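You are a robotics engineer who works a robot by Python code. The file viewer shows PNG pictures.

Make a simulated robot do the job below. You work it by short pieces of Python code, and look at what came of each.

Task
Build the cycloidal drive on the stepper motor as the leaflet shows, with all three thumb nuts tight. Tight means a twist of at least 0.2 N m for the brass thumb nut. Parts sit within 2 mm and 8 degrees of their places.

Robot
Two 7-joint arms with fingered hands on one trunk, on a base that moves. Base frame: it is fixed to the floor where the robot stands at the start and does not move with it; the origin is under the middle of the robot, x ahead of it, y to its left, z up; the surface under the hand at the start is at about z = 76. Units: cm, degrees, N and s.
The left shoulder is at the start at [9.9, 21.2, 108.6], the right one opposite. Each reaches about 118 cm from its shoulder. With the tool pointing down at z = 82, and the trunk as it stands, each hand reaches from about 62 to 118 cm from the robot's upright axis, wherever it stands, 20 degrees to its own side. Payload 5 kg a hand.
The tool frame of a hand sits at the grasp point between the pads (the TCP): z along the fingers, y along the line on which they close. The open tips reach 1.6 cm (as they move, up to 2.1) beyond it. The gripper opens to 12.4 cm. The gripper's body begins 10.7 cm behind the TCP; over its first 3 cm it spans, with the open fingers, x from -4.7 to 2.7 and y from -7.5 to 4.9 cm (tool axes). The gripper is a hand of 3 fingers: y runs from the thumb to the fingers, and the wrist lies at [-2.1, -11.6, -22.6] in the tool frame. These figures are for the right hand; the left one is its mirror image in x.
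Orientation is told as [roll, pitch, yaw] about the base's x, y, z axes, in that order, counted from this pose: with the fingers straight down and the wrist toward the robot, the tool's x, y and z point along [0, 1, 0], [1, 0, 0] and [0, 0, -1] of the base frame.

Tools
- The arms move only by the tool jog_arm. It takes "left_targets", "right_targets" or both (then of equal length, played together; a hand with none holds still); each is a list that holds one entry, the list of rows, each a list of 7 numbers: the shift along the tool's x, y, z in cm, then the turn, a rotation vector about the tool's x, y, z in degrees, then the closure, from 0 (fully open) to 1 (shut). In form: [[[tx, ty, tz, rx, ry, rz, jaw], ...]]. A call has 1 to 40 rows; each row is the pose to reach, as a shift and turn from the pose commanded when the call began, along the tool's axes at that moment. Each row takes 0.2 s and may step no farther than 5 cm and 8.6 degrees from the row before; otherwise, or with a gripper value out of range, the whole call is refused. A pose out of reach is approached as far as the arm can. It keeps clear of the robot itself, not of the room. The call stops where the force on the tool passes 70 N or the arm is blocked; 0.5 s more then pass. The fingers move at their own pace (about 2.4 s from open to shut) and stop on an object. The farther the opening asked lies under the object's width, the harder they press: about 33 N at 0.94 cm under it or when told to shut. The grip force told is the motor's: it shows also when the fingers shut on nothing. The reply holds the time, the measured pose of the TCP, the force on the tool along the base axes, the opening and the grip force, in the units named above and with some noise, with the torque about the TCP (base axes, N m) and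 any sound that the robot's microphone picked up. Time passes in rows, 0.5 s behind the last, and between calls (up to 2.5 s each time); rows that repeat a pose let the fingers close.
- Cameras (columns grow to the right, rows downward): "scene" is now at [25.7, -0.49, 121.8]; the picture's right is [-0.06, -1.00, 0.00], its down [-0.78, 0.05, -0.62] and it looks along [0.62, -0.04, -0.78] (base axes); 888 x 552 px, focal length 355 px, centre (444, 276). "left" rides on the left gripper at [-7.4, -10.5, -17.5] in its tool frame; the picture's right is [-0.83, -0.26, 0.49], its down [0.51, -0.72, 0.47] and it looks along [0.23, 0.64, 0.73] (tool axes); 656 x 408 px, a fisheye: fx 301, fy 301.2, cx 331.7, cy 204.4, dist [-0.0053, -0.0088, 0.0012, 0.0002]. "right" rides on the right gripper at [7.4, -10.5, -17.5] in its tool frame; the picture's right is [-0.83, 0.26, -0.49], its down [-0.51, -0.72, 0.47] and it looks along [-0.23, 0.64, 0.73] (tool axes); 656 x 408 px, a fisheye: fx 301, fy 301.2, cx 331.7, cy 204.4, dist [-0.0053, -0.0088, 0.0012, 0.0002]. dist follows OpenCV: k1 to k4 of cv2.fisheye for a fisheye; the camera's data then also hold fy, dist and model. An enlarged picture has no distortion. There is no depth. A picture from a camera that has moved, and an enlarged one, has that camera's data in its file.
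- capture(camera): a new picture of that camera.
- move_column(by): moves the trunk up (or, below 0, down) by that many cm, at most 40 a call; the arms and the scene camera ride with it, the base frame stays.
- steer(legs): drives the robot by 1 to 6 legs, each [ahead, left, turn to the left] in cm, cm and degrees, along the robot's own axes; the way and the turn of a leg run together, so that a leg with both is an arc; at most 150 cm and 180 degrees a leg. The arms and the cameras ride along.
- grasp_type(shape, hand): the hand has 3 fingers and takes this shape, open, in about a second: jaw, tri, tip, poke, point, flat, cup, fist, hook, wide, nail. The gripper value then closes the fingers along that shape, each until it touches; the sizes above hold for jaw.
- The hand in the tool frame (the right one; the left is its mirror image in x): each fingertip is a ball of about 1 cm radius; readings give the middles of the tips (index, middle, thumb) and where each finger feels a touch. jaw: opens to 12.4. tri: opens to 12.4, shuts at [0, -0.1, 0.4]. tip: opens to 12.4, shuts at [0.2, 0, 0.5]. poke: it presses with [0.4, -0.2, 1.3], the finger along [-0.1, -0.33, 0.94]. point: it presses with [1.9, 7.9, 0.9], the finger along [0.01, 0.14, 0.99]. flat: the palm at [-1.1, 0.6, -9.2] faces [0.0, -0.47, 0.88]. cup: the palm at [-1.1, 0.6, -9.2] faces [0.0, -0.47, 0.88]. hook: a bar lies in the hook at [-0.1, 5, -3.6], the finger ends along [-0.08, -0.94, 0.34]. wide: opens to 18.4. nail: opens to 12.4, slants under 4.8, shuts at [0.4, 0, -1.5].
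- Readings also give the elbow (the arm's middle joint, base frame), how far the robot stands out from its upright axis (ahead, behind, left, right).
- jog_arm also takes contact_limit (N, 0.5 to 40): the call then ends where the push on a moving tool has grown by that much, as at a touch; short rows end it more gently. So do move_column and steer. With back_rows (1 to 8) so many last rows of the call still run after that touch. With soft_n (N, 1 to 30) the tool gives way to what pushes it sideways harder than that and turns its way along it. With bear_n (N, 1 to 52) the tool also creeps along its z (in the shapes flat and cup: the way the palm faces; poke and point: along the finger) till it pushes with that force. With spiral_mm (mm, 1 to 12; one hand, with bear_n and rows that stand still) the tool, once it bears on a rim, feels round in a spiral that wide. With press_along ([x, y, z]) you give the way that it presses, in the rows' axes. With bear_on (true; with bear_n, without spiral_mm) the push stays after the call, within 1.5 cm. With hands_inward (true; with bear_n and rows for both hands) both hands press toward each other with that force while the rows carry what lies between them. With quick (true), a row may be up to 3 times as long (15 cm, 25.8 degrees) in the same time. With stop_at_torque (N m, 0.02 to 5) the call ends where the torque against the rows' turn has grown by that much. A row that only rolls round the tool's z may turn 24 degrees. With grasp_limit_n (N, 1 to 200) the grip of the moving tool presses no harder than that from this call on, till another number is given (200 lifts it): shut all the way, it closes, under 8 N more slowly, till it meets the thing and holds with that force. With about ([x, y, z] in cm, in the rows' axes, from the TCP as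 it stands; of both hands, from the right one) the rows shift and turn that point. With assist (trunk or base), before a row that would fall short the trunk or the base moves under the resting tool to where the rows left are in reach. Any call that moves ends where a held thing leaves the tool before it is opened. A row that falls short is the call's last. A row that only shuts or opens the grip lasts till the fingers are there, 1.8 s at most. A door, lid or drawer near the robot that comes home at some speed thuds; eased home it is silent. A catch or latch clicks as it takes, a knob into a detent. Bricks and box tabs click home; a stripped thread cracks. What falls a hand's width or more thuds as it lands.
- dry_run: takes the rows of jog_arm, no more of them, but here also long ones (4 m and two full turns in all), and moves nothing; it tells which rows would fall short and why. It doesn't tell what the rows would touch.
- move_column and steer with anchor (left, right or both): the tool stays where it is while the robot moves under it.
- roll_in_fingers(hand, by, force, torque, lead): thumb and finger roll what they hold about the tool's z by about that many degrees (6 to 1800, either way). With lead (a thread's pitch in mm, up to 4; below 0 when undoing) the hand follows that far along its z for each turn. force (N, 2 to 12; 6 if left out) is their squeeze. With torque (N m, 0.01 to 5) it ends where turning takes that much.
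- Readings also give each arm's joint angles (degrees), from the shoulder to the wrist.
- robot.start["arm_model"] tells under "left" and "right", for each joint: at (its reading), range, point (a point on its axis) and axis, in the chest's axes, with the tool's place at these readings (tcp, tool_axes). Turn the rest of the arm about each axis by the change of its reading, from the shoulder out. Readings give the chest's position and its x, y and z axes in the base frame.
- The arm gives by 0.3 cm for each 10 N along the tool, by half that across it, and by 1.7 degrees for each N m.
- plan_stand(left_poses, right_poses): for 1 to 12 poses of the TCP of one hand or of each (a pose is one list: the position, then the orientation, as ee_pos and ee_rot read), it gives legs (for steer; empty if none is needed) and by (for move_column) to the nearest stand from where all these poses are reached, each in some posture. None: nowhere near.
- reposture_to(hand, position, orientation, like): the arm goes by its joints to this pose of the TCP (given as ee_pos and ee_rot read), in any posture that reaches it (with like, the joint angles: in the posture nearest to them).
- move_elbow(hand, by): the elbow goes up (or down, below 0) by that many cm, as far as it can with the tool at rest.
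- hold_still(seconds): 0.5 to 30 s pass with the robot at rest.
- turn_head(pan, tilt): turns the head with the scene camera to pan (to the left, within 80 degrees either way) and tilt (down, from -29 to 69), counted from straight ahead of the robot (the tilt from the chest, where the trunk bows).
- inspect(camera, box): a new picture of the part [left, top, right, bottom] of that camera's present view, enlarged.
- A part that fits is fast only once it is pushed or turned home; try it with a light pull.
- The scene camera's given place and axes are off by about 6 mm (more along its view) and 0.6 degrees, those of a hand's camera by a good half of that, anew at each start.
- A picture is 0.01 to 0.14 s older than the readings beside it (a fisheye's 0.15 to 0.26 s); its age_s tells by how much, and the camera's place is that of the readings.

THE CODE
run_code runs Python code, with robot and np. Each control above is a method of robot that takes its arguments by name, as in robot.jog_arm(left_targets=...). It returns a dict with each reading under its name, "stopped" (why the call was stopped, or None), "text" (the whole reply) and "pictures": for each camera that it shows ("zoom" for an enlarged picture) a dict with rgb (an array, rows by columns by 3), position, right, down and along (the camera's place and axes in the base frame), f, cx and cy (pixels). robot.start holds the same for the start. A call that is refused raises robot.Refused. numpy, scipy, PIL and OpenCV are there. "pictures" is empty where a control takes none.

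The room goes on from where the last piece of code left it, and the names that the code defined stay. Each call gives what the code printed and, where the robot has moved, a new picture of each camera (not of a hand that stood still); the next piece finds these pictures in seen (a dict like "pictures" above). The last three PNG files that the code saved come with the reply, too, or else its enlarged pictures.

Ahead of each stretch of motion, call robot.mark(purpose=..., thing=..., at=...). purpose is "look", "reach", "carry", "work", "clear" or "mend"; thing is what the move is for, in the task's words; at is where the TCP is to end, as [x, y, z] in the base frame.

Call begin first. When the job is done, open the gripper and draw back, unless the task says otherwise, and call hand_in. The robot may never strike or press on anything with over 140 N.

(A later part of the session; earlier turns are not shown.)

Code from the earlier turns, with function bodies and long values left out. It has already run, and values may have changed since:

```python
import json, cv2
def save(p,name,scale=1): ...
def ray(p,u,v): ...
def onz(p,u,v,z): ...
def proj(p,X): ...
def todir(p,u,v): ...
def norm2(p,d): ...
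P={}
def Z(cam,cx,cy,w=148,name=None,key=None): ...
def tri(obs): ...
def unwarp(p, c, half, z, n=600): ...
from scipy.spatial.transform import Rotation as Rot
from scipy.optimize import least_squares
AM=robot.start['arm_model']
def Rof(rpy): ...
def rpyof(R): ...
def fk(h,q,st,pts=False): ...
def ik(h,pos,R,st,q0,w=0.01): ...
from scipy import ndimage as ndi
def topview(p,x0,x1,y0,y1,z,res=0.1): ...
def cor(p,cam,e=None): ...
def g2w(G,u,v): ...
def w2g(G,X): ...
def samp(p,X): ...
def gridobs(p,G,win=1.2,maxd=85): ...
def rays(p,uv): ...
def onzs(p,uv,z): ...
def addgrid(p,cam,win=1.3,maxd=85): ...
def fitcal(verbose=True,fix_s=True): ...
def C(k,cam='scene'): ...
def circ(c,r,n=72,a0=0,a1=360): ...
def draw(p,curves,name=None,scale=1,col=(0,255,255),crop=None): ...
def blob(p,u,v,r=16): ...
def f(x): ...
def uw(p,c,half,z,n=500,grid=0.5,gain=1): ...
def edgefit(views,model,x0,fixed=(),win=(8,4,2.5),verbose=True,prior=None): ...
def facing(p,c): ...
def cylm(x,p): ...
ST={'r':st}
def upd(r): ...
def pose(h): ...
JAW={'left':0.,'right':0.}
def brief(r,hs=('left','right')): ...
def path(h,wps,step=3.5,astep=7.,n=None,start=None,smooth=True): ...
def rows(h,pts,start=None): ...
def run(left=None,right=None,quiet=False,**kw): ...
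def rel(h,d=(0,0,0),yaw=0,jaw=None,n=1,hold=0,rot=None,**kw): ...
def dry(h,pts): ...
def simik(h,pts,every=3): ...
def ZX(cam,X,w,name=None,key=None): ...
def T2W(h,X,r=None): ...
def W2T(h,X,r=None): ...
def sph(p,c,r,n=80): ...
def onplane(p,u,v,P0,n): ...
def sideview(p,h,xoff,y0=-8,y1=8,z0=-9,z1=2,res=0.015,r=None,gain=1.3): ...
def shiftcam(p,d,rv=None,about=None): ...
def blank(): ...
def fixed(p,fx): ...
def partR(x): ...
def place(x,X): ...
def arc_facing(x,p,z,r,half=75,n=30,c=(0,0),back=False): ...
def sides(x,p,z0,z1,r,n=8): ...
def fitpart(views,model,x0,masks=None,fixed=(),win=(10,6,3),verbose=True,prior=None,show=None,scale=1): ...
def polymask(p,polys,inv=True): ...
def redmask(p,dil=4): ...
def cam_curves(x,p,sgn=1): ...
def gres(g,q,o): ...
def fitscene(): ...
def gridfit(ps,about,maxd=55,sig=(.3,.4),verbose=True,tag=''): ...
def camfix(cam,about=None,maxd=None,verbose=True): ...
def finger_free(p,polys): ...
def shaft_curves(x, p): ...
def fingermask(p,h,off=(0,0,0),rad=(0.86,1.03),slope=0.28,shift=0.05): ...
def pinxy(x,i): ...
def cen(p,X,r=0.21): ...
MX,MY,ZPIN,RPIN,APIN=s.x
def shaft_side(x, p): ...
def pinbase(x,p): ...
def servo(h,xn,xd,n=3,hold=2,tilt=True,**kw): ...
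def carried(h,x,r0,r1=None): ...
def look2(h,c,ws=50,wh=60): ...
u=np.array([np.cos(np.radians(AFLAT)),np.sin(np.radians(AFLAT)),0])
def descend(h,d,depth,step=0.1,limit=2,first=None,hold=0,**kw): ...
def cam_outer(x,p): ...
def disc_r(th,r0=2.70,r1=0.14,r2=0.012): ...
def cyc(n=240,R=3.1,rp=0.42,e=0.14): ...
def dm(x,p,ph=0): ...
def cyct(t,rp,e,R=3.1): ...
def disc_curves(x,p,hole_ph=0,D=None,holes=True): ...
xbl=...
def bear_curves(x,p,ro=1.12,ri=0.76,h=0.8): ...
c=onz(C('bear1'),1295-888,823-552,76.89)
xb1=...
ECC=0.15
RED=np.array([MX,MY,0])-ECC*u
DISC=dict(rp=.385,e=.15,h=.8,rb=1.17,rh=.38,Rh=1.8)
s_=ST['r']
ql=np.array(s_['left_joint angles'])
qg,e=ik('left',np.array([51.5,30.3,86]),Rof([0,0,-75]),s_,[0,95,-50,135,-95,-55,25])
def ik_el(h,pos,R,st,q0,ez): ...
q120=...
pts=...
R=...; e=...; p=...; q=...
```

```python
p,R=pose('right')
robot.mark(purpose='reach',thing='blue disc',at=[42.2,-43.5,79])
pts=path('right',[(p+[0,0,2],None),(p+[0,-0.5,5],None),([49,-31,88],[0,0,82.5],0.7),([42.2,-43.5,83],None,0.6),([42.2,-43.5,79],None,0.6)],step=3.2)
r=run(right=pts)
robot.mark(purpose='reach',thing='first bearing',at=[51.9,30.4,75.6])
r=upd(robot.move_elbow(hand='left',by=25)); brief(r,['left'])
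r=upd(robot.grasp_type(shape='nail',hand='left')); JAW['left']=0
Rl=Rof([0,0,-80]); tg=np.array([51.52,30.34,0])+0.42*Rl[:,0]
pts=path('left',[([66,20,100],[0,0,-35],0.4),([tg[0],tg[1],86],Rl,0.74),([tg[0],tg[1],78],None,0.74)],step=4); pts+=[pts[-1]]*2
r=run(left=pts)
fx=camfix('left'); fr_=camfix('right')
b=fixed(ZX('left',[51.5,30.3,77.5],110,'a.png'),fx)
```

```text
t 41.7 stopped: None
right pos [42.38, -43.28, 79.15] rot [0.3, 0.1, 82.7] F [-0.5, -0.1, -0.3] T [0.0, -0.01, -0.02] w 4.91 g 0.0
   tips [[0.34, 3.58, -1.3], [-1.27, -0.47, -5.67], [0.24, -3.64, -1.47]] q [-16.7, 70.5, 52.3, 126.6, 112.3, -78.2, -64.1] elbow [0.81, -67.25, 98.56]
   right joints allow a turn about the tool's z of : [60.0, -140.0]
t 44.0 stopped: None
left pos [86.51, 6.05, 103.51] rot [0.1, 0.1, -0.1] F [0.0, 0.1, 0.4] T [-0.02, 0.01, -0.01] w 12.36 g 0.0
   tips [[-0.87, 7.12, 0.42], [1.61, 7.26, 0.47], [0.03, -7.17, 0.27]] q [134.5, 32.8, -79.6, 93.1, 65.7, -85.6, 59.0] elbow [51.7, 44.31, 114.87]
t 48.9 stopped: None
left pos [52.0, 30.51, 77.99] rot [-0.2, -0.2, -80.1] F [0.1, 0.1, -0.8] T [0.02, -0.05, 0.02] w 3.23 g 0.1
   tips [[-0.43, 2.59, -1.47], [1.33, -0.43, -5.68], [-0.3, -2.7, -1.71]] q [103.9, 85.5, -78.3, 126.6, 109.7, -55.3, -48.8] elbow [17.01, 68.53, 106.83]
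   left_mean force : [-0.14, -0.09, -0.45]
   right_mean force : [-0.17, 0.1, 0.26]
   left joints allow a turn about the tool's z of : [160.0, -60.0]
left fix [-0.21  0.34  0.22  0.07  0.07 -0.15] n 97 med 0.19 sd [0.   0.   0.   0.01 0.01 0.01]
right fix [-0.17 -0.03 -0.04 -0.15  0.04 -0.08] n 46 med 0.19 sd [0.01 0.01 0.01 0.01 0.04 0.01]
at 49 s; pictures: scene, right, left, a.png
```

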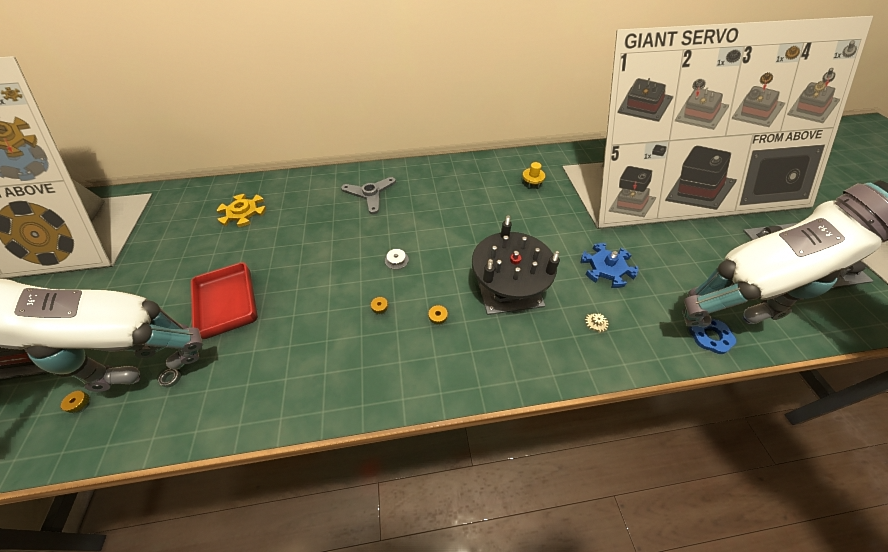

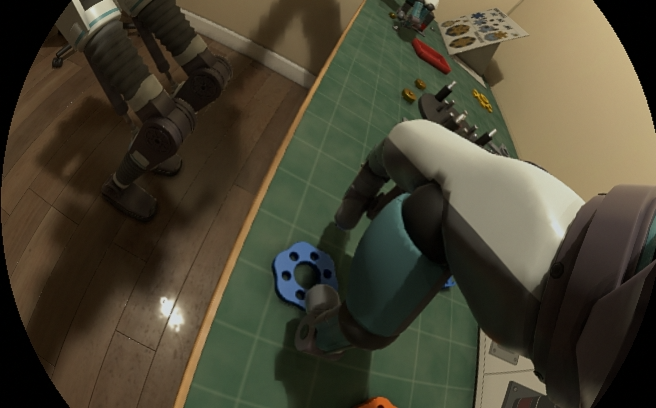

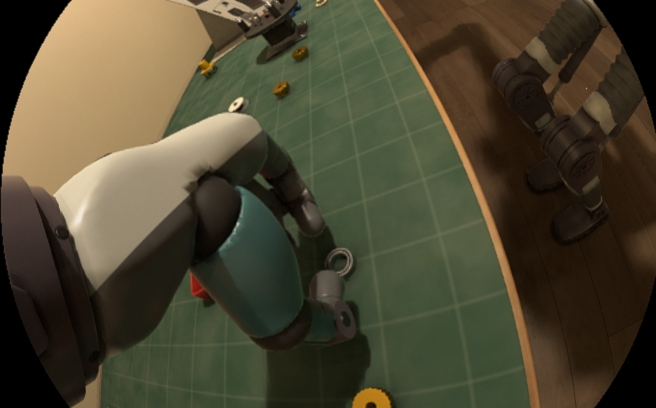

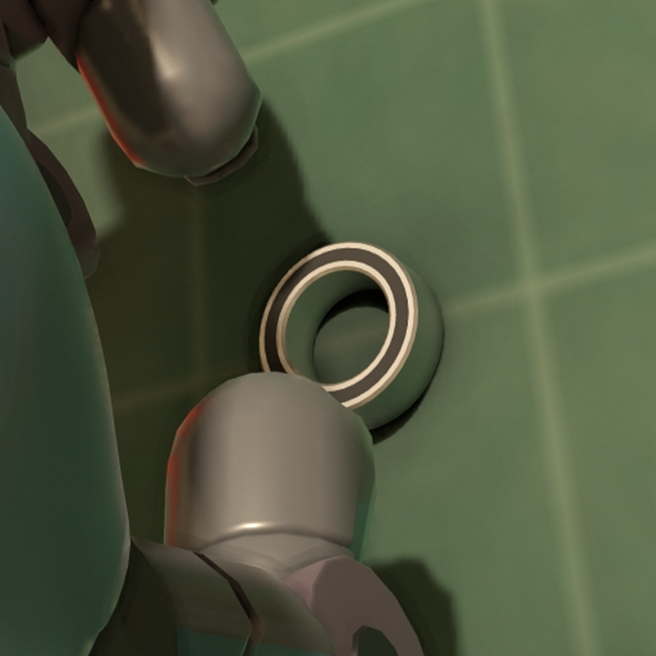

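```python
fs=camfix('scene',verbose=False)
tips=T2W('left',ST['r']['left_fingertips']); c=(tips[0]+tips[2])/2
a=fixed(ZX('scene',c-[0,0,1],130),fs); b=fixed(ZX('left',c-[0,0,.5],120),fx)
def bm(x,p): return bear_curves(x,p,1.15,.75,.8)
xb1=fitpart([a,b],bm,xb1[:6],[fingermask(a,'left'),fingermask(b,'left')],fixed=(3,4,5),win=(8,5,3))
print(W2T('left',xb1[:3]))
save(np.hstack([np.pad(draw(a,[sph(a,tips[0],.86),sph(a,tips[2],1.)]),((0,104),(0,0),(0,0))),draw(b,[sph(b,tips[0],.86),sph(b,tips[2],1.)])]),'a.png',1.2)
tips=T2W('right',ST['r']['right_fingertips']); c=(tips[0]+tips[2])/2
a=fixed(ZX('scene',c-[0,0,1],130),fs); b=fixed(ZX('right',c-[0,0,.5],150),fr_)
save(np.hstack([np.pad(draw(a,[sph(a,tips[0],.86),sph(a,tips[2],1.)]),((0,104),(0,0),(0,0))),draw(b,[sph(b,tips[0],.86),sph(b,tips[2],1.)])]),'b.png',1.2)
```

```text
fit [51.52 30.34 76.88  0.    0.    0.  ] n 251 med 0.43 sd [0. 0. 0.]
[-0.5   0.08  1.11]
at 49 s; pictures: a.png, b.png
```

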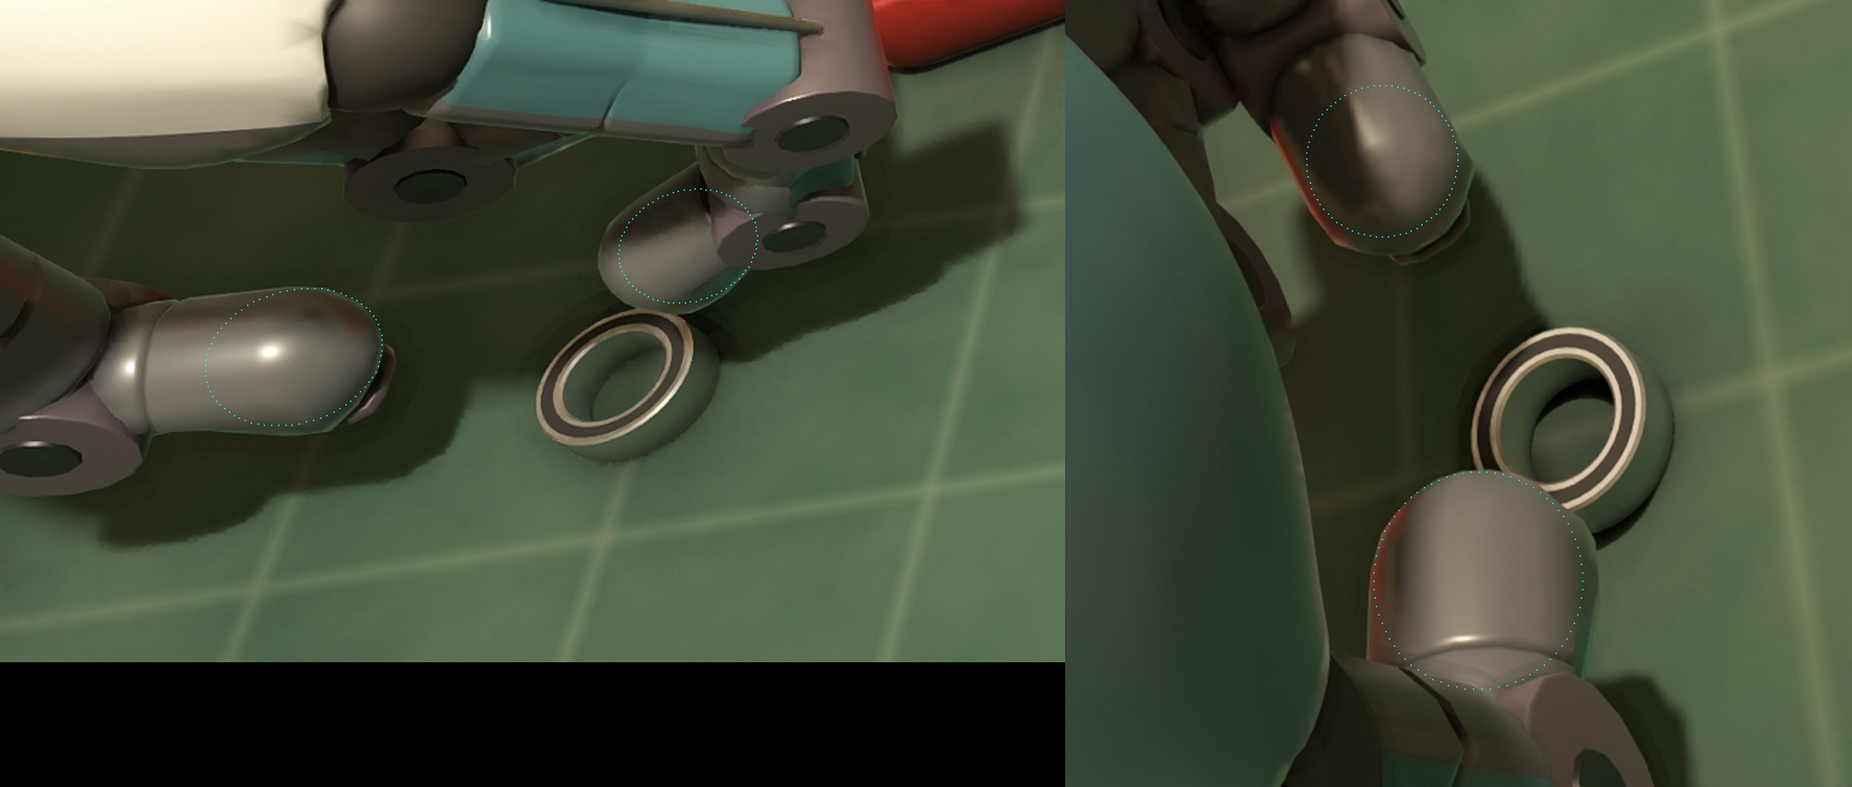

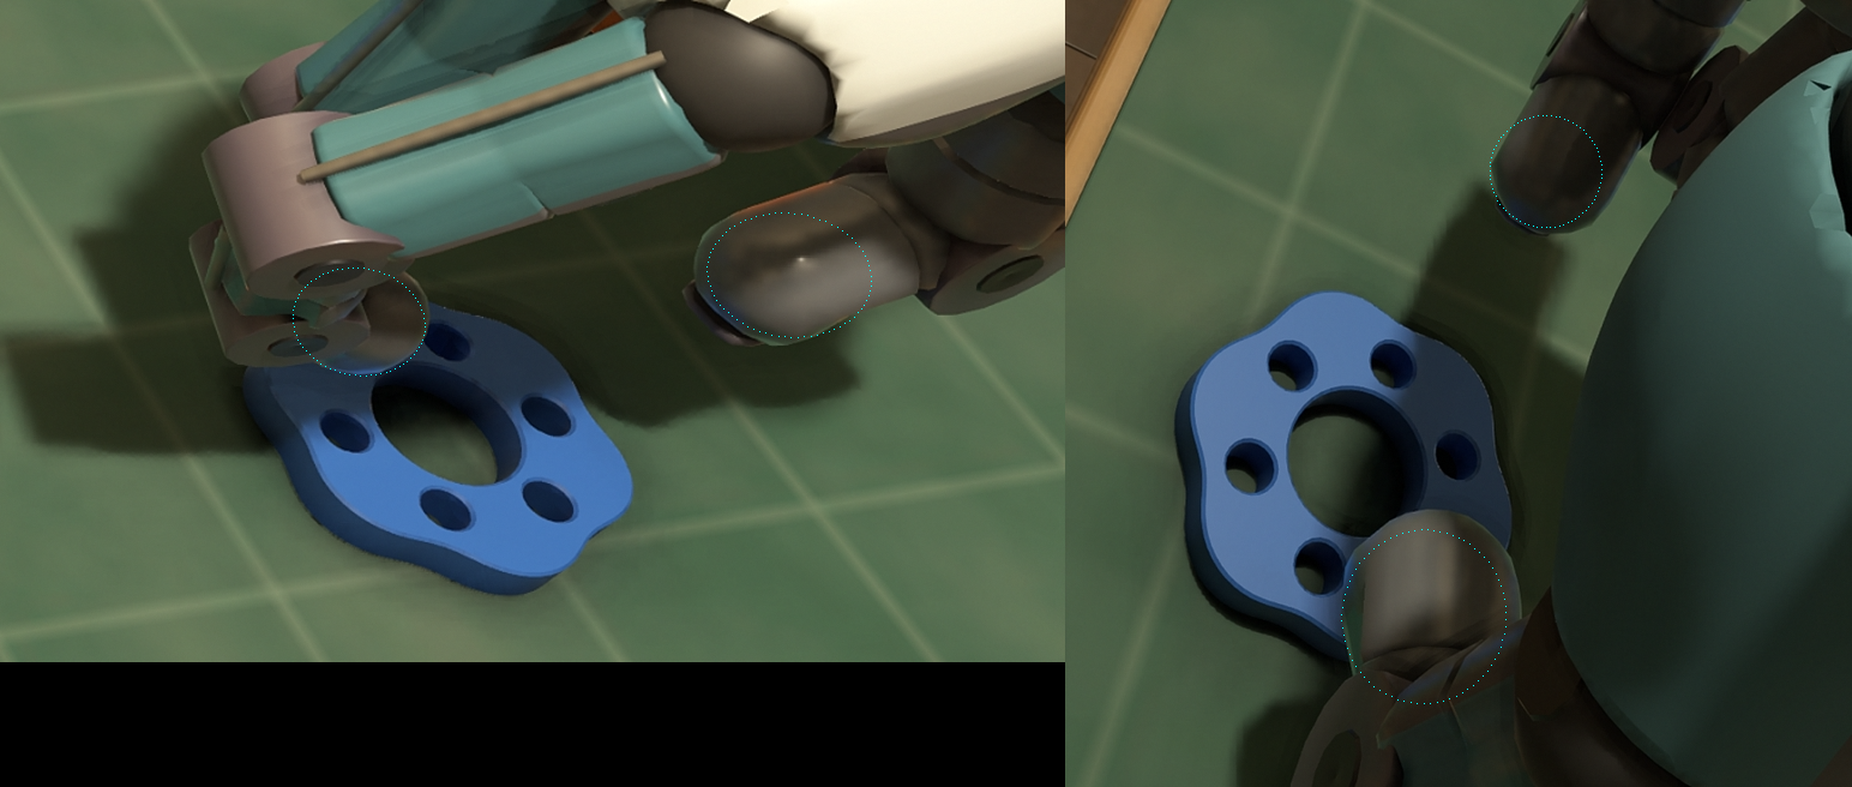

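```python
p,R=pose('left'); d=-0.13*R[:,0]+0.18*R[:,1]
descend('left',d,2.9,0.15,2,first=[0.6,1.3,1.8,2.05])
print(W2T('left',xb1[:3]))
p,R=pose('left'); up=np.array([0,0,0.22])
r=run(left=[(p+up,R,0.74),(p+up,R,1.0),(p+up,R,1.0)],grasp_limit_n=5)
robot.mark(purpose='carry',thing='first bearing',at=[56.6,-18.25,83.6])
a=ZX('scene',[51.5,30.3,76.8],80,'a.png')
r=rel('left',(0,0,1.6),n=2,hold=2)
c=T2W('left',[-0.45,-0.1,-0.9]); a,b=look2('left',c,70,70); save(a,'b.png'); save(b,'c.png')
```

```text
t 51.5 stopped: stopped in row 9 (left hand): the force on the tool changed by as much as was asked; the commanded pose now lies on the row's line, as far along as the tool got
left pos [51.87, 30.14, 75.61] rot [-0.1, -0.3, -80.1] F [-0.9, 0.1, 0.7] T [-0.03, 0.01, 0.0] w 3.24 g 0.0
   tips [[-0.41, 2.52, -1.48], [1.33, -0.43, -5.68], [-0.3, -2.7, -1.71]] q [101.6, 84.8, -79.1, 126.3, 107.9, -53.0, -49.4] elbow [17.15, 68.51, 105.97]
   left_touch : [[-0.89, 2.09, -0.38], None, None]
   left joints allow a turn about the tool's z of : [160.0, -60.0]
   stopped in row 9 (left hand) : the force on the tool changed by as much as was asked; the commanded pose now lies on the row's line, as far along as the tool got
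[-0.31 -0.25 -1.27]
t 53.1 stopped: None
left pos [51.88, 30.19, 75.71] rot [-0.1, -0.2, -80.1] F [0.8, 0.6, 1.4] T [0.02, 0.03, -0.03] w 1.57 g 5.2
   tips [[-0.56, 1.51, -1.46], [1.31, -0.49, -6.17], [-0.31, -2.15, -1.68]] q [101.7, 84.9, -78.9, 126.3, 107.9, -53.2, -49.2] elbow [17.26, 68.54, 106.0]
   left_mean force : [0.16, -0.42, 1.2]
   left_touch : [[-0.28, 0.88, -0.98], None, [-0.25, -1.35, -0.92]]
   right_mean force : [-0.18, -0.03, 0.06]
   left joints allow a turn about the tool's z of : [160.0, -60.0]
t 54.0 stopped: None
left pos [51.73, 30.22, 77.36] rot [-0.1, -0.2, -80.1] F [0.7, -0.3, -0.2] T [0.0, 0.0, 0.0] w 1.48 g 4.9
   tips [[-0.56, 1.51, -1.46], [1.37, -0.39, -6.72], [-0.32, -2.07, -1.57]] q [102.5, 85.2, -77.6, 126.8, 108.9, -54.7, -48.5] elbow [16.9, 68.64, 106.67]
   left_mean force : [-0.69, -0.14, 0.17]
   left_touch : [[-0.25, 0.93, -0.65], None, [-0.16, -1.44, -0.68]]
   right_mean force : [-0.33, -0.09, -0.53]
   left joints allow a turn about the tool's z of : [160.0, -60.0]
at 54 s; pictures: scene, left, a.png, b.png, c.png
```

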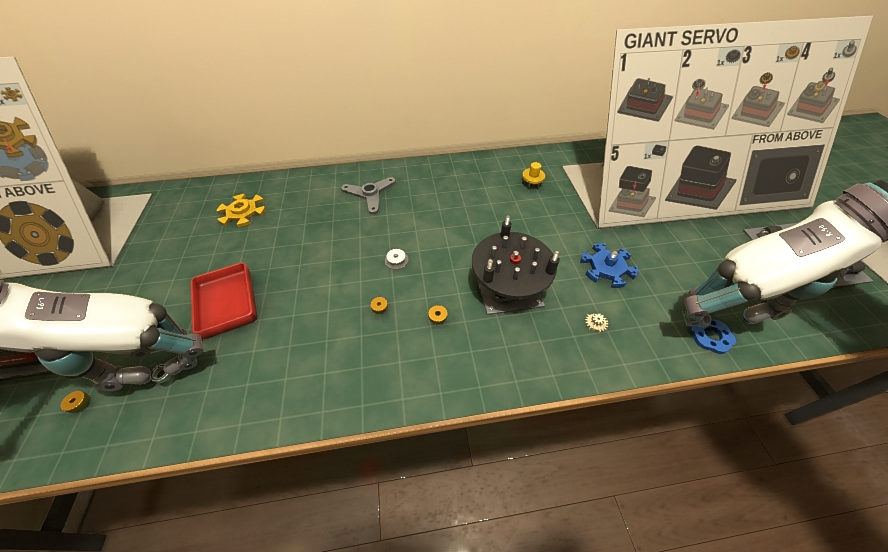

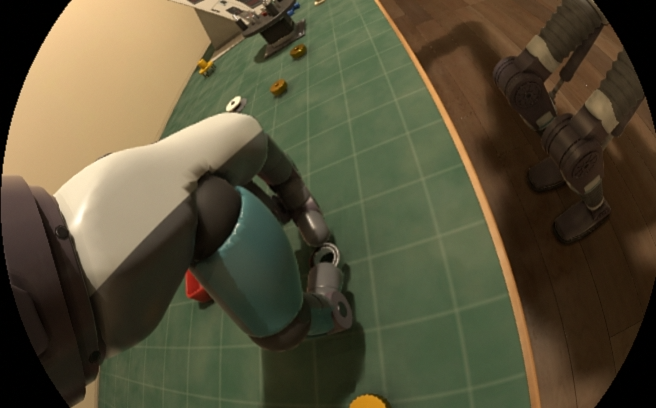

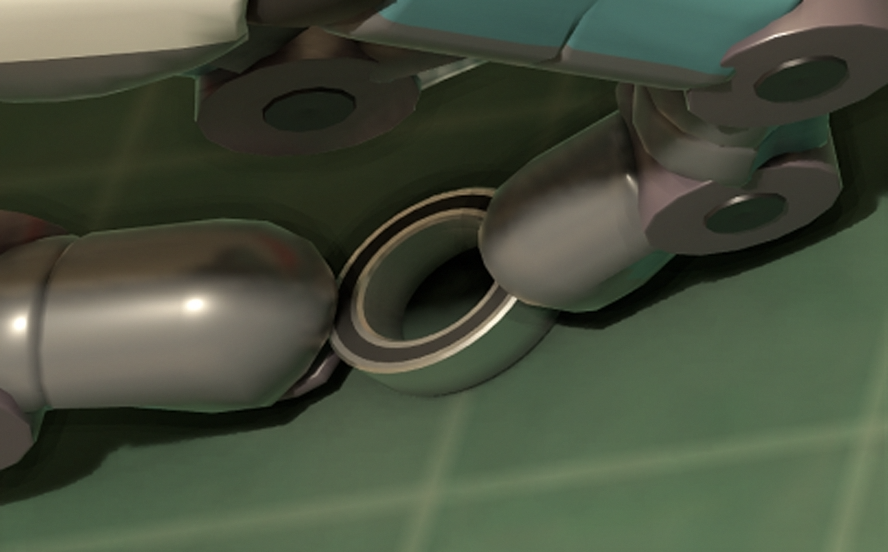

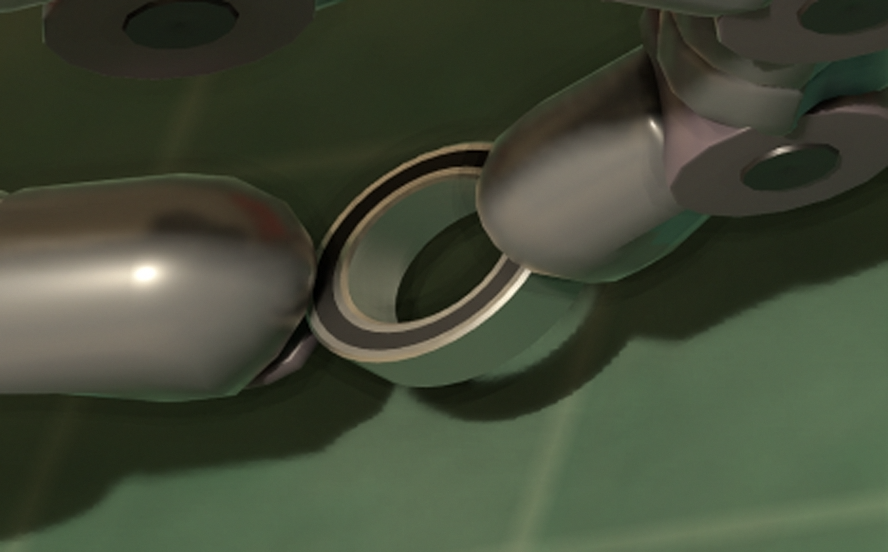

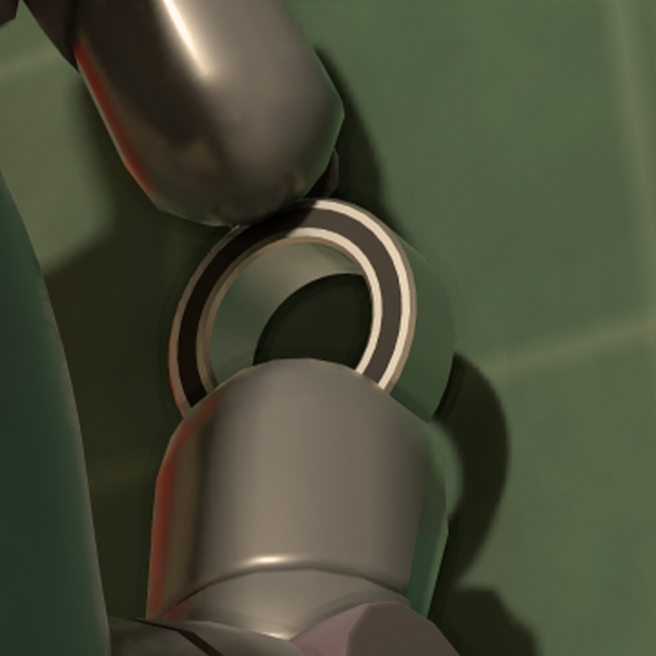

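```python
def bseal(x,p,r1=.86,r2=1.04,zs=0.):
    return [place(x,c) for c in [circ([0,0,zs],r1,60),circ([0,0,zs],r2,70)]]
xx=fitpart([C('bear1')],lambda x,p:bseal(x,p,x[6],x[7],x[8]),[*xb1[:6],.86,1.04,0],fixed=(0,1,2,3,4,5),win=(4,3))
S1_,S2_,SZ_=xx[6:9]
def bm(x,p):
    return bseal(x,p,S1_,S2_,SZ_)+[place(x,c) for c in [arc_facing(x,p,-.77,.755,45,16,back=True),arc_facing(x,p,-.77,1.14,70,24)]]
def initring(p,uvs,z): X=onzs(p,uvs,z); return X.mean(0)
X0,e=tri([(a,442,253),(b,292,330)]); print(X0,e)
xb=fitpart([a,b],bm,[*X0,0,0,0],[fingermask(a,'left',rad=(.95,1.1),shift=-.1),fingermask(b,'left',rad=(.95,1.1),shift=-.1)],fixed=(5,),win=(9,6,4,3),show='a.png',scale=1.1)
print('in tool',W2T('left',xb[:3]),pose('left')[1].T@partR(xb)[:,2])
```

```text
fit [51.52 30.34 76.88  0.    0.    0.    0.86  1.04  0.01] n 130 med 0.26 sd [0. 0. 0.]
[51.56 30.39 78.25] [0.021848325535251446, 0.021848325535255425]
fit [51.59 30.37 78.3  -0.41 -3.17  0.  ] n 149 med 0.33 sd [0.   0.   0.   0.24 0.17]
in tool [-0.12 -0.17 -0.94] [-0.05 -0.01 -1.  ]
at 54 s; pictures: a.png
```

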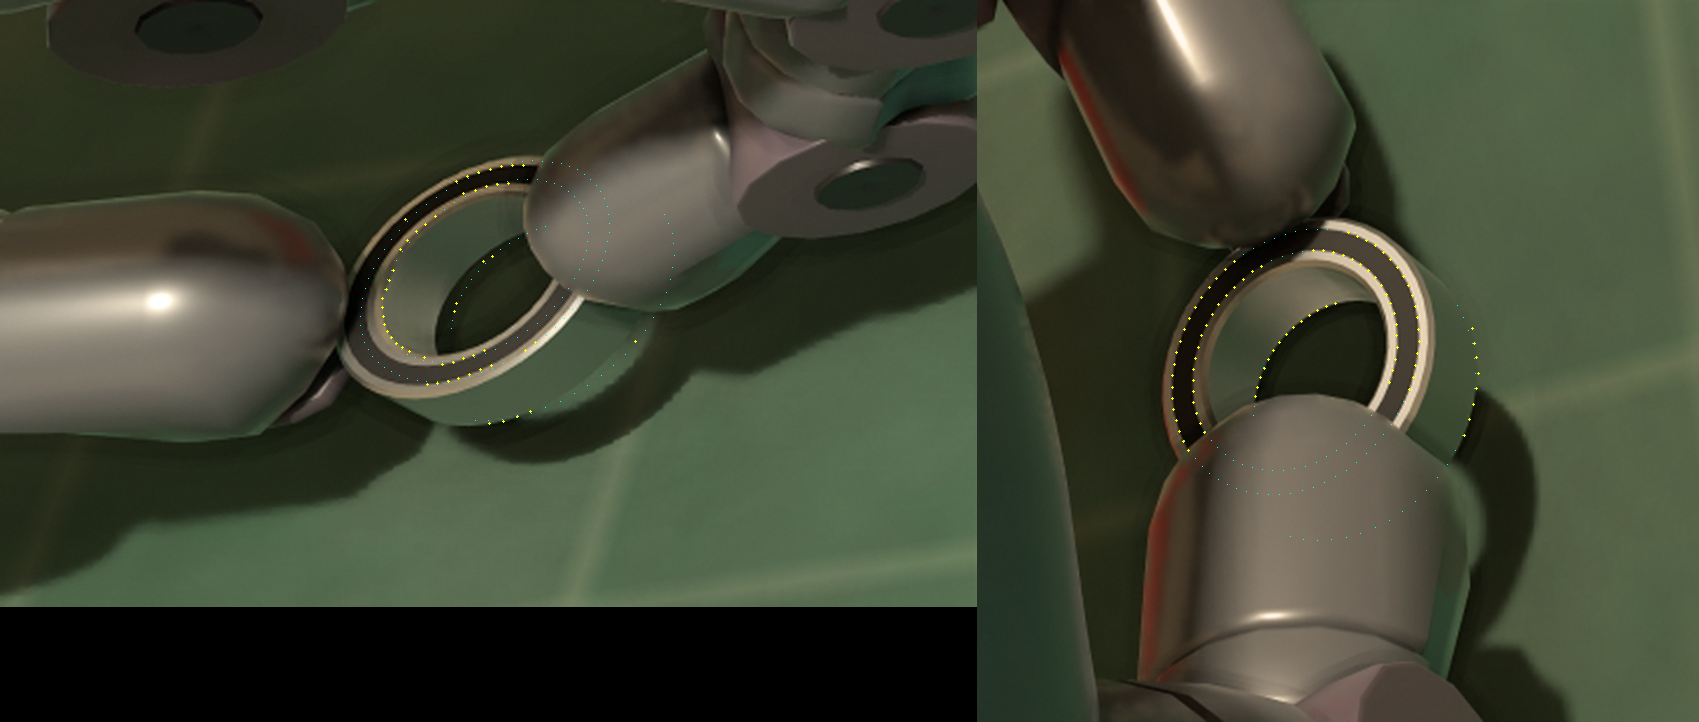

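```python
def _cur(model,x,p): return [(c if isinstance(c,tuple) else (c,0)) for c in model(x,p)]
def fitpart(views,model,x0,masks=None,fixed=(),win=(10,6,3),verbose=True,prior=None,show=None,scale=1,gmin=1.0):
    x=np.array(x0,float); free=[i for i in range(len(x)) if i not in fixed]
    ims=[ndi.gaussian_filter(p['rgb'].astype(np.float32),(1,1,0)) for p in views]
    for w in list(win)+[win[-1]]:
        data=[]
        for vi,p in enumerate(views):
            im=ims[vi]; D=[]
            for X,pol in _cur(model,x,p):
                uv=proj(p,X); t=np.gradient(uv,axis=0); t/=np.linalg.norm(t,axis=1)[:,None]+1e-9; n=np.stack([-t[:,1],t[:,0]],1)
                s=np.arange(-w-1,w+1.01,0.5); Q=uv[:,None]+n[:,None]*s[None,:,None]-0.5
                o=np.stack([ndi.map_coordinates(im[...,k],[Q[...,1],Q[...,0]],order=1,mode='nearest') for k in range(3)],-1)
                gr=np.gradient(o,axis=1)
                if np.ndim(pol)==1: g=gr@np.array(pol,float)
                else: g=np.linalg.norm(gr,axis=2) if pol==0 else pol*gr.sum(2)/1.73
                k=2+np.argmax(g[:,2:-2],1); ii=np.arange(len(k))
                a,b,c=g[ii,k-1],g[ii,k],g[ii,k+1]; ok=(b>=a)&(b>=c)&(b>gmin)
                ok&=(uv[:,0]>2)&(uv[:,1]>2)&(uv[:,0]<im.shape[1]-2)&(uv[:,1]<im.shape[0]-2)
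                d=s[k]+np.clip(0.25*(a-c)/np.minimum(a-2*b+c,-1e-6),-.5,.5); e=uv+n*d[:,None]
                if masks is not None and masks[vi] is not None:
                    ok&=masks[vi][np.clip(e[:,1].astype(int),0,im.shape[0]-1),np.clip(e[:,0].astype(int),0,im.shape[1]-1)]
                D.append((e,n,ok))
            data.append(D)
        def f(y):
            z=x.copy(); z[free]=y; res=[]
            for p,D in zip(views,data):
                for (X,pol),(e,n,ok) in zip(_cur(model,z,p),D): res.append((((proj(p,X)-e)*n).sum(1))[ok])
            if prior is not None: res.append(prior(z))
            return np.concatenate(res)
        s=least_squares(f,x[free],loss='cauchy',f_scale=max(0.8,w/3)); x[free]=s.x
    fitpart.inl=int((np.abs(s.fun)<1).sum())
    if verbose:
        try: sd=np.sqrt(np.diag(np.linalg.inv(s.jac.T@s.jac))).round(3)
        except Exception: sd=None
        print('fit',list(x.round(3)).__repr__().replace('np.float64',''),'n',[int(sum(d[2].sum() for d in D)) for D in data],'med',np.median(np.abs(s.fun)).round(2),'sd',sd)
    if show:
        out=[]
        for p,D in zip(views,data):
            im=draw(p,[c[0] for c in _cur(model,x,p)],scale=scale)
            for e,n,ok in D:
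                for u_,v_ in e[ok]*scale-.5: cv2.circle(im,(int(round(u_)),int(round(v_))),1,(255,255,0),-1)
            out.append(im)
        H=max(i.shape[0] for i in out); save(np.hstack([np.pad(i,((0,H-i.shape[0]),(0,0),(0,0))) for i in out]),show)
    return x
# for curves counter-clockwise from above, the search normal points outward
def bm(x,p):
    return [(place(x,circ([0,0,0.01],.86,60)),-1),(place(x,circ([0,0,0.01],1.04,70)),1),place(x,arc_facing(x,p,-.77,.755,45,16,back=True)),place(x,arc_facing(x,p,-.77,1.14,70,24))]
def fm(p,h): return fingermask(p,h,rad=(.92,1.08),shift=-.05)
xb=fitpart([a,b],bm,xb,[fm(a,'left'),fm(b,'left')],fixed=(5,),win=(18,12,6,3),show='a.png',scale=1.1)
print('in tool',W2T('left',xb[:3]),pose('left')[1].T@partR(xb)[:,2])
```

```text
fit [(51.533), (30.428), (78.39), (-0.761), (-2.831), (0.0)] n [109, 99] med 0.53 sd [0.   0.   0.   0.18 0.16]
in tool [-0.16 -0.23 -1.03] [-0.05 -0.02 -1.  ]
at 54 s; pictures: a.png
```

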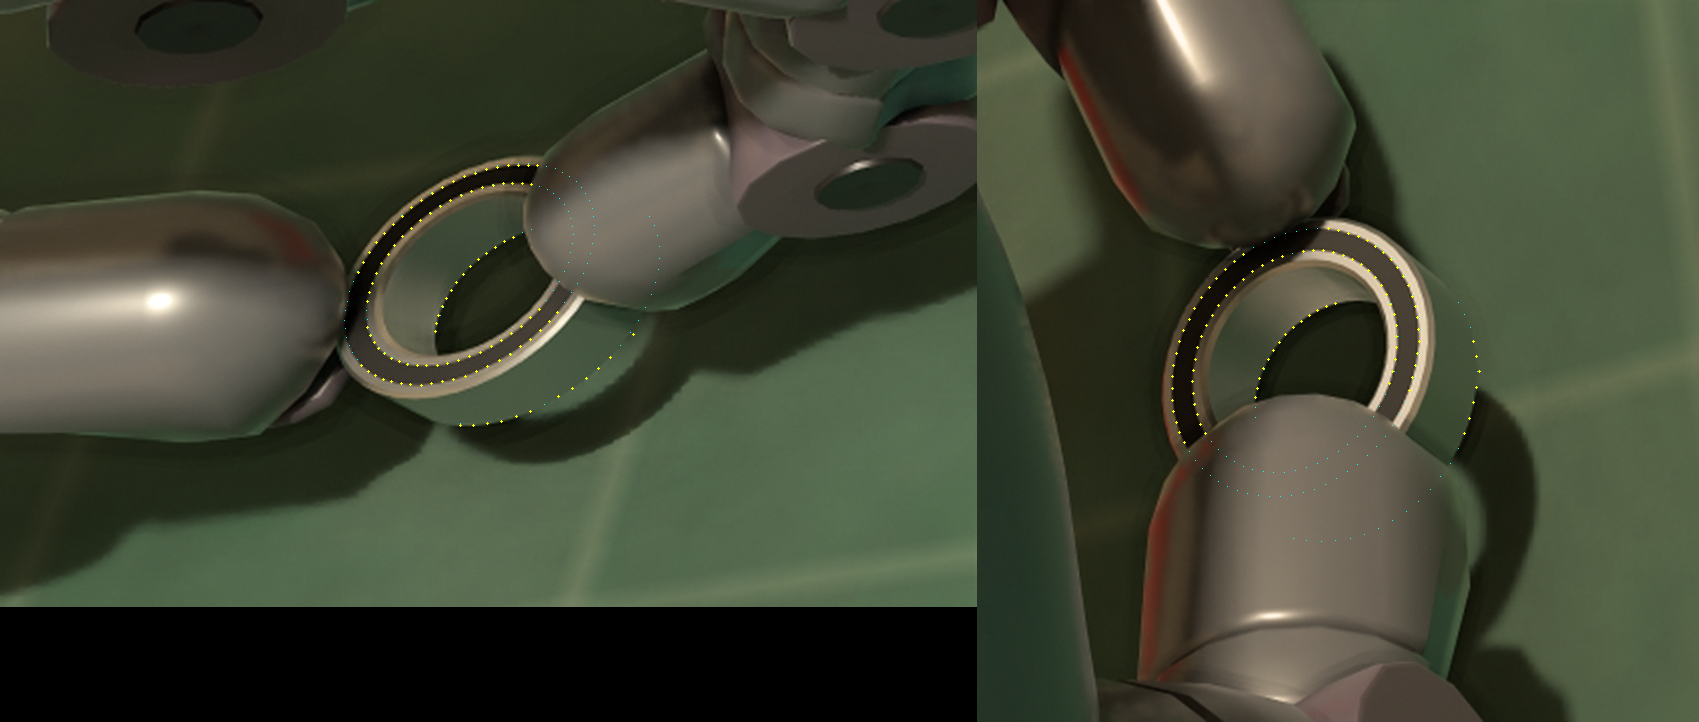

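```python
def goal(h,xn,xd):
    p,R=pose(h); dR=partR(xd)@partR(xn).T
    return np.array(xd[:3])+dR@(p-np.array(xn[:3])),dR@R
r0=ST['r']
pg,Rg=goal('left',xb,[RED[0],RED[1],84.65+.8,0,0,-18]); print(pg,rpyof(Rg))
p,R=pose('left')
pts=path('left',[(p+[0,-1,4],None),([53,18,87],None),(pg+[-0.5,4,4.5],Rg),(pg+[0,0,3],Rg),(pg,Rg)],step=3.8); pts+=[pts[-1]]*2
r=run(left=pts)
xb=carried('left',xb,r0); a,b=look2('left',xb[:3]-[0,0,.4],60,70)
xb=fitpart([a,b],bm,xb,[fm(a,'left'),fm(b,'left')],fixed=(5,),win=(18,12,6,3),show='a.png',scale=1.1)
print('bottom - cam top',place(xb,[[0,0,-.8]])[0]-[RED[0],RED[1],83.3])
```

```text
[ 56.29 -18.48  84.41] [ -2.76   1.04 -98.12]
t 57.9 stopped: None
left pos [56.37, -18.61, 84.36] rot [-2.7, 1.0, -97.8] F [-0.5, -0.2, -0.2] T [-0.02, 0.0, -0.01] w 1.47 g 4.6
   tips [[-0.56, 1.51, -1.46], [1.37, -0.39, -6.72], [-0.32, -2.07, -1.57]] q [116.0, 21.7, -80.9, 109.6, 92.5, -63.3, -11.8] elbow [55.11, 35.57, 101.26]
   left_mean force : [-0.03, 0.16, 0.04]
   left_touch : [[-0.14, 0.83, -0.72], None, [-0.14, -1.4, -0.76]]
   right_mean force : [-0.17, 0.1, 0.1]
   left joints allow a turn about the tool's z of : [170.0, -170.0]
fit [(56.393), (-18.423), (85.152), (1.755), (3.493), (-17.682)] n [54, 32] med 1.21 sd [0.01 0.01 0.01 0.45 0.34]
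bottom - cam top [ 0.14 -0.15  1.05]
at 58 s; pictures: scene, left, a.png
```

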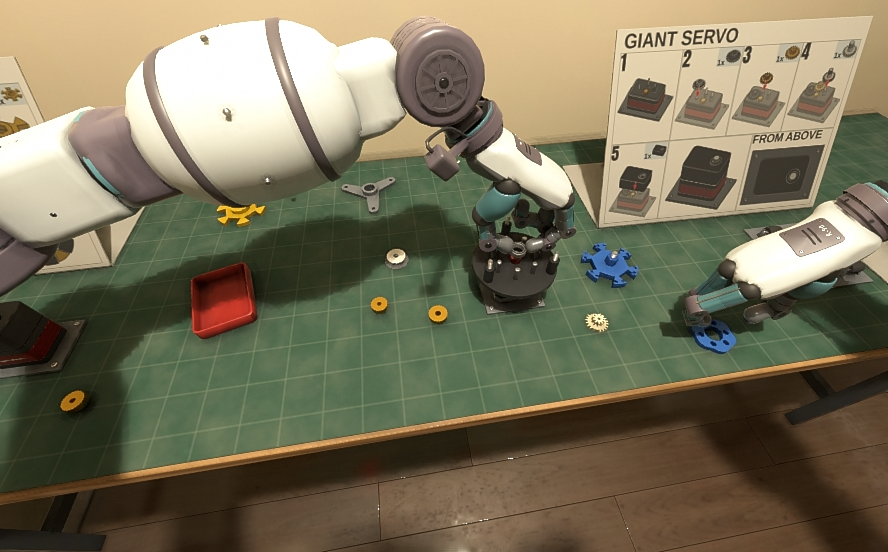

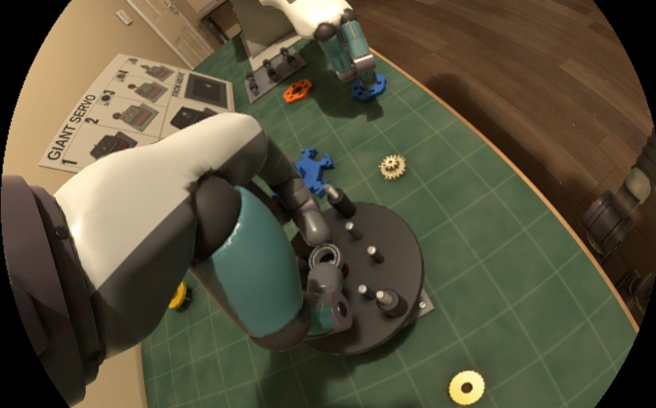

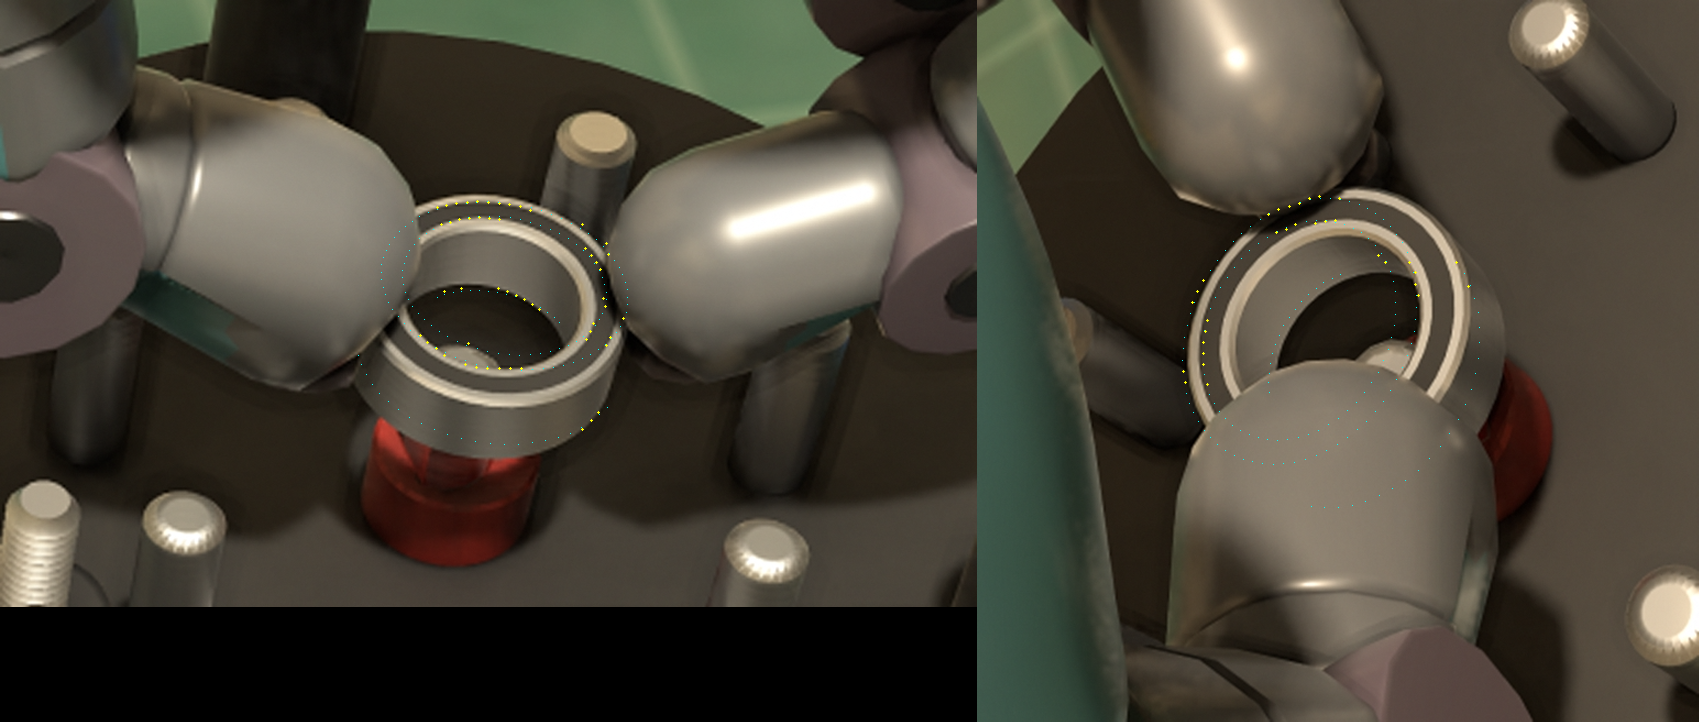

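```python
X0,e=tri([(a,494/1.1,297/1.1),(b,(1328-977)/1.1,327/1.1)]); print(X0,e)
xb=fitpart([a,b],bm,[*X0,0,0,-18],[fm(a,'left'),fm(b,'left')],fixed=(5,),win=(10,6,3),show='a.png',scale=1.1)
print('bottom - cam top',place(xb,[[0,0,-.8]])[0]-[RED[0],RED[1],83.3],'in tool',W2T('left',xb[:3]))
def camR(p): return np.array([p['right'],p['down'],p['along']]).T
def viacam(x,b0,b1):
    dR=camR(b1)@camR(b0).T; c=b1['position']+dR@(np.array(x[:3])-b0['position']); Rp=dR@partR(x)
    z=Rp[:,2]; ax=np.cross([0,0,1],z); rv=ax/(np.linalg.norm(ax)+1e-12)*np.arccos(np.clip(z[2],-1,1))
    M=Rot.from_rotvec(rv).as_matrix().T@Rp; yaw=np.degrees(np.arctan2(M[1,0],M[0,0])); yaw=x[5]+(yaw-x[5]+180)%360-180
    return np.r_[c,np.degrees(rv[:2]),yaw,x[6:]]
xr1=fitpart([a,b],cam_outer,[RED[0],RED[1],83.3,0,0,87],[redmask(a),redmask(b)],fixed=(2,3,4,5),win=(6,4,3))
```

```text
[ 56.14 -18.2   85.32] [0.016813590162938853, 0.016813590162935]
fit [(56.153), (-18.207), (85.309), (-0.148), (-4.088), (-18.0)] n [128, 103] med 0.5 sd [0.   0.   0.   0.15 0.13]
bottom - cam top [0.   0.04 1.21] in tool [-0.31 -0.39 -0.93]
fit [(56.232), (-18.249), (83.3), (0.0), (0.0), (87.0)] n [51, 23] med 0.74 sd [0. 0.]
at 58 s; pictures: a.png
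```

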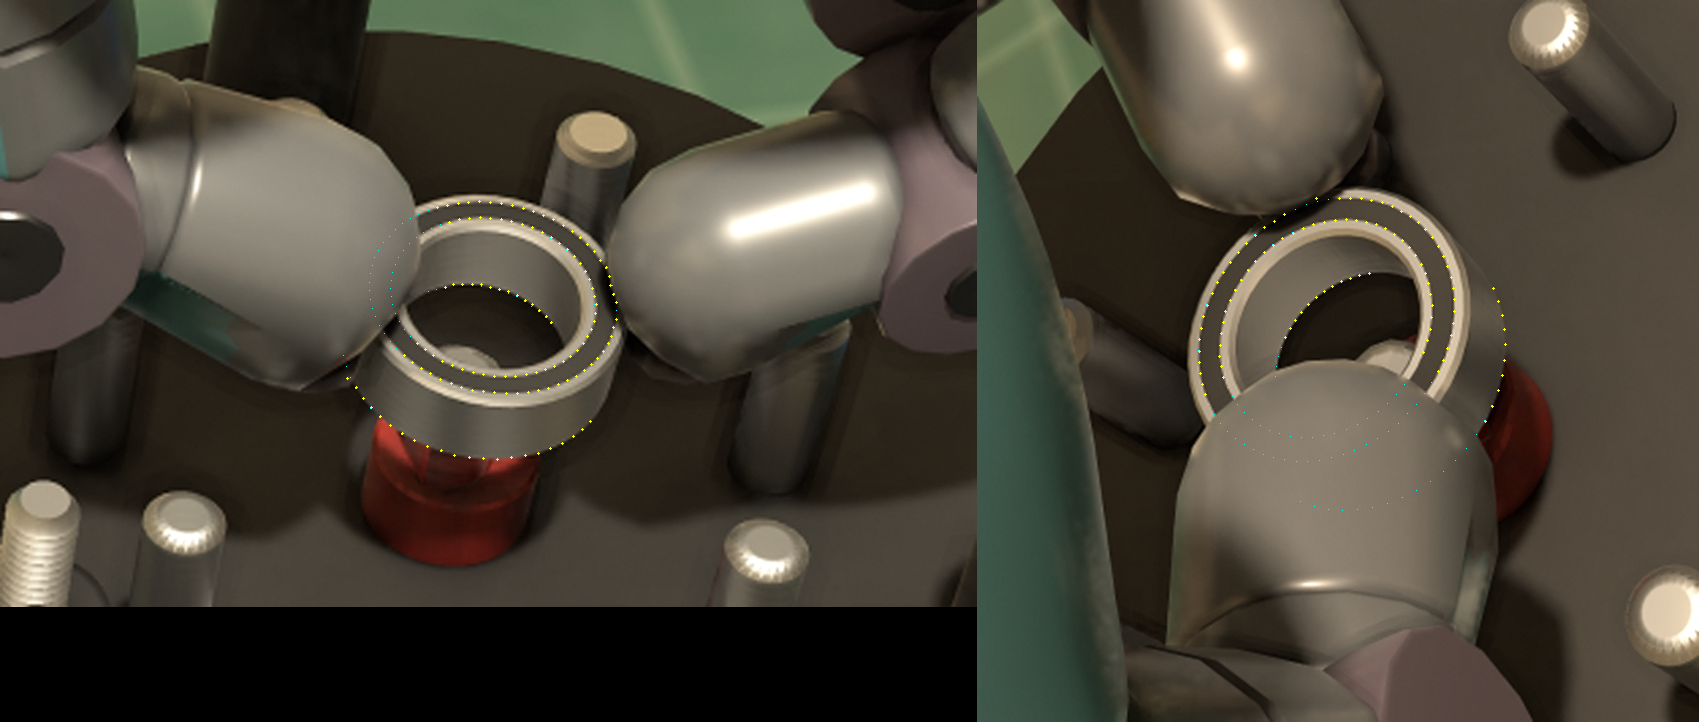

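```python
RED=np.array([56.22,-18.245,0])
b0=b
pg,Rg=goal('left',xb,[RED[0],RED[1],83.3+0.8+0.9,0,0,-18])
pts=path('left',[(pg,Rg)],n=2,smooth=False)+[(pg-[0,0,z],Rg,1.0) for z in (0.15,0.3,0.4,0.5,0.6,0.7,0.7,0.7)]
r=run(left=pts,contact_limit=1.8)
def track(h,x,b0,model,ws=60,wh=70,fixed_=(5,),masks=None,win=(10,6,3),show='a.png',dz=.4,**kw):
    c=pose(h)[0]+[0,0,0.6]
    fx=camfix(h,verbose=False); b1=fixed(Z(h,330,260,60) and cor(Z(h,330,260,60),h),fx)
    x=viacam(x,b0,b1); fs=camfix('scene',verbose=False)
    a=fixed(ZX('scene',x[:3]-[0,0,dz],ws),fs); b=fixed(ZX(h,x[:3]-[0,0,dz],wh),fx)
    ms=[fm(a,h),fm(b,h)]
    if masks: ms=[m&masks(p) for m,p in zip(ms,(a,b))]
    x=fitpart([a,b],model,x,ms,fixed=fixed_,win=win,show=show,scale=1.1,**kw)
    return x,a,b
xb,a,b=track('left',xb,b0,bm)
print('bottom - cam top',place(xb,[[0,0,-.8]])[0]-[RED[0],RED[1],83.3],'in tool',W2T('left',xb[:3]))
```

```text
t 59.6 stopped: stopped in row 6 (left hand): the force on the tool changed by as much as was asked; the commanded pose now lies on the row's line, as far along as the tool got
left pos [56.49, -18.61, 83.69] rot [-6.7, 0.7, -97.8] F [0.5, 0.3, 0.1] T [-0.03, -0.02, 0.02] w 1.47 g 5.8
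   tips [[-0.56, 1.51, -1.46], [1.37, -0.39, -6.72], [-0.32, -2.07, -1.57]] q [114.7, 21.2, -80.3, 107.1, 96.0, -64.4, -13.5] elbow [54.81, 35.12, 100.32]
   left_touch : [[-0.12, 1.06, -0.7], None, [-0.09, -1.45, -0.72]]
   left joints allow a turn about the tool's z of : [160.0, -200.0]
   stopped in row 6 (left hand) : the force on the tool changed by as much as was asked; the commanded pose now lies on the row's line, as far along as the tool got
fit [(56.336), (-18.231), (84.696), (-0.726), (-0.086), (-17.992)] n [130, 104] med 0.24 sd [0.   0.   0.   0.13 0.12]
bottom - cam top [0.12 0.   0.6 ] in tool [-0.32 -0.37 -0.97]
at 60 s; pictures: scene, left, a.png
```

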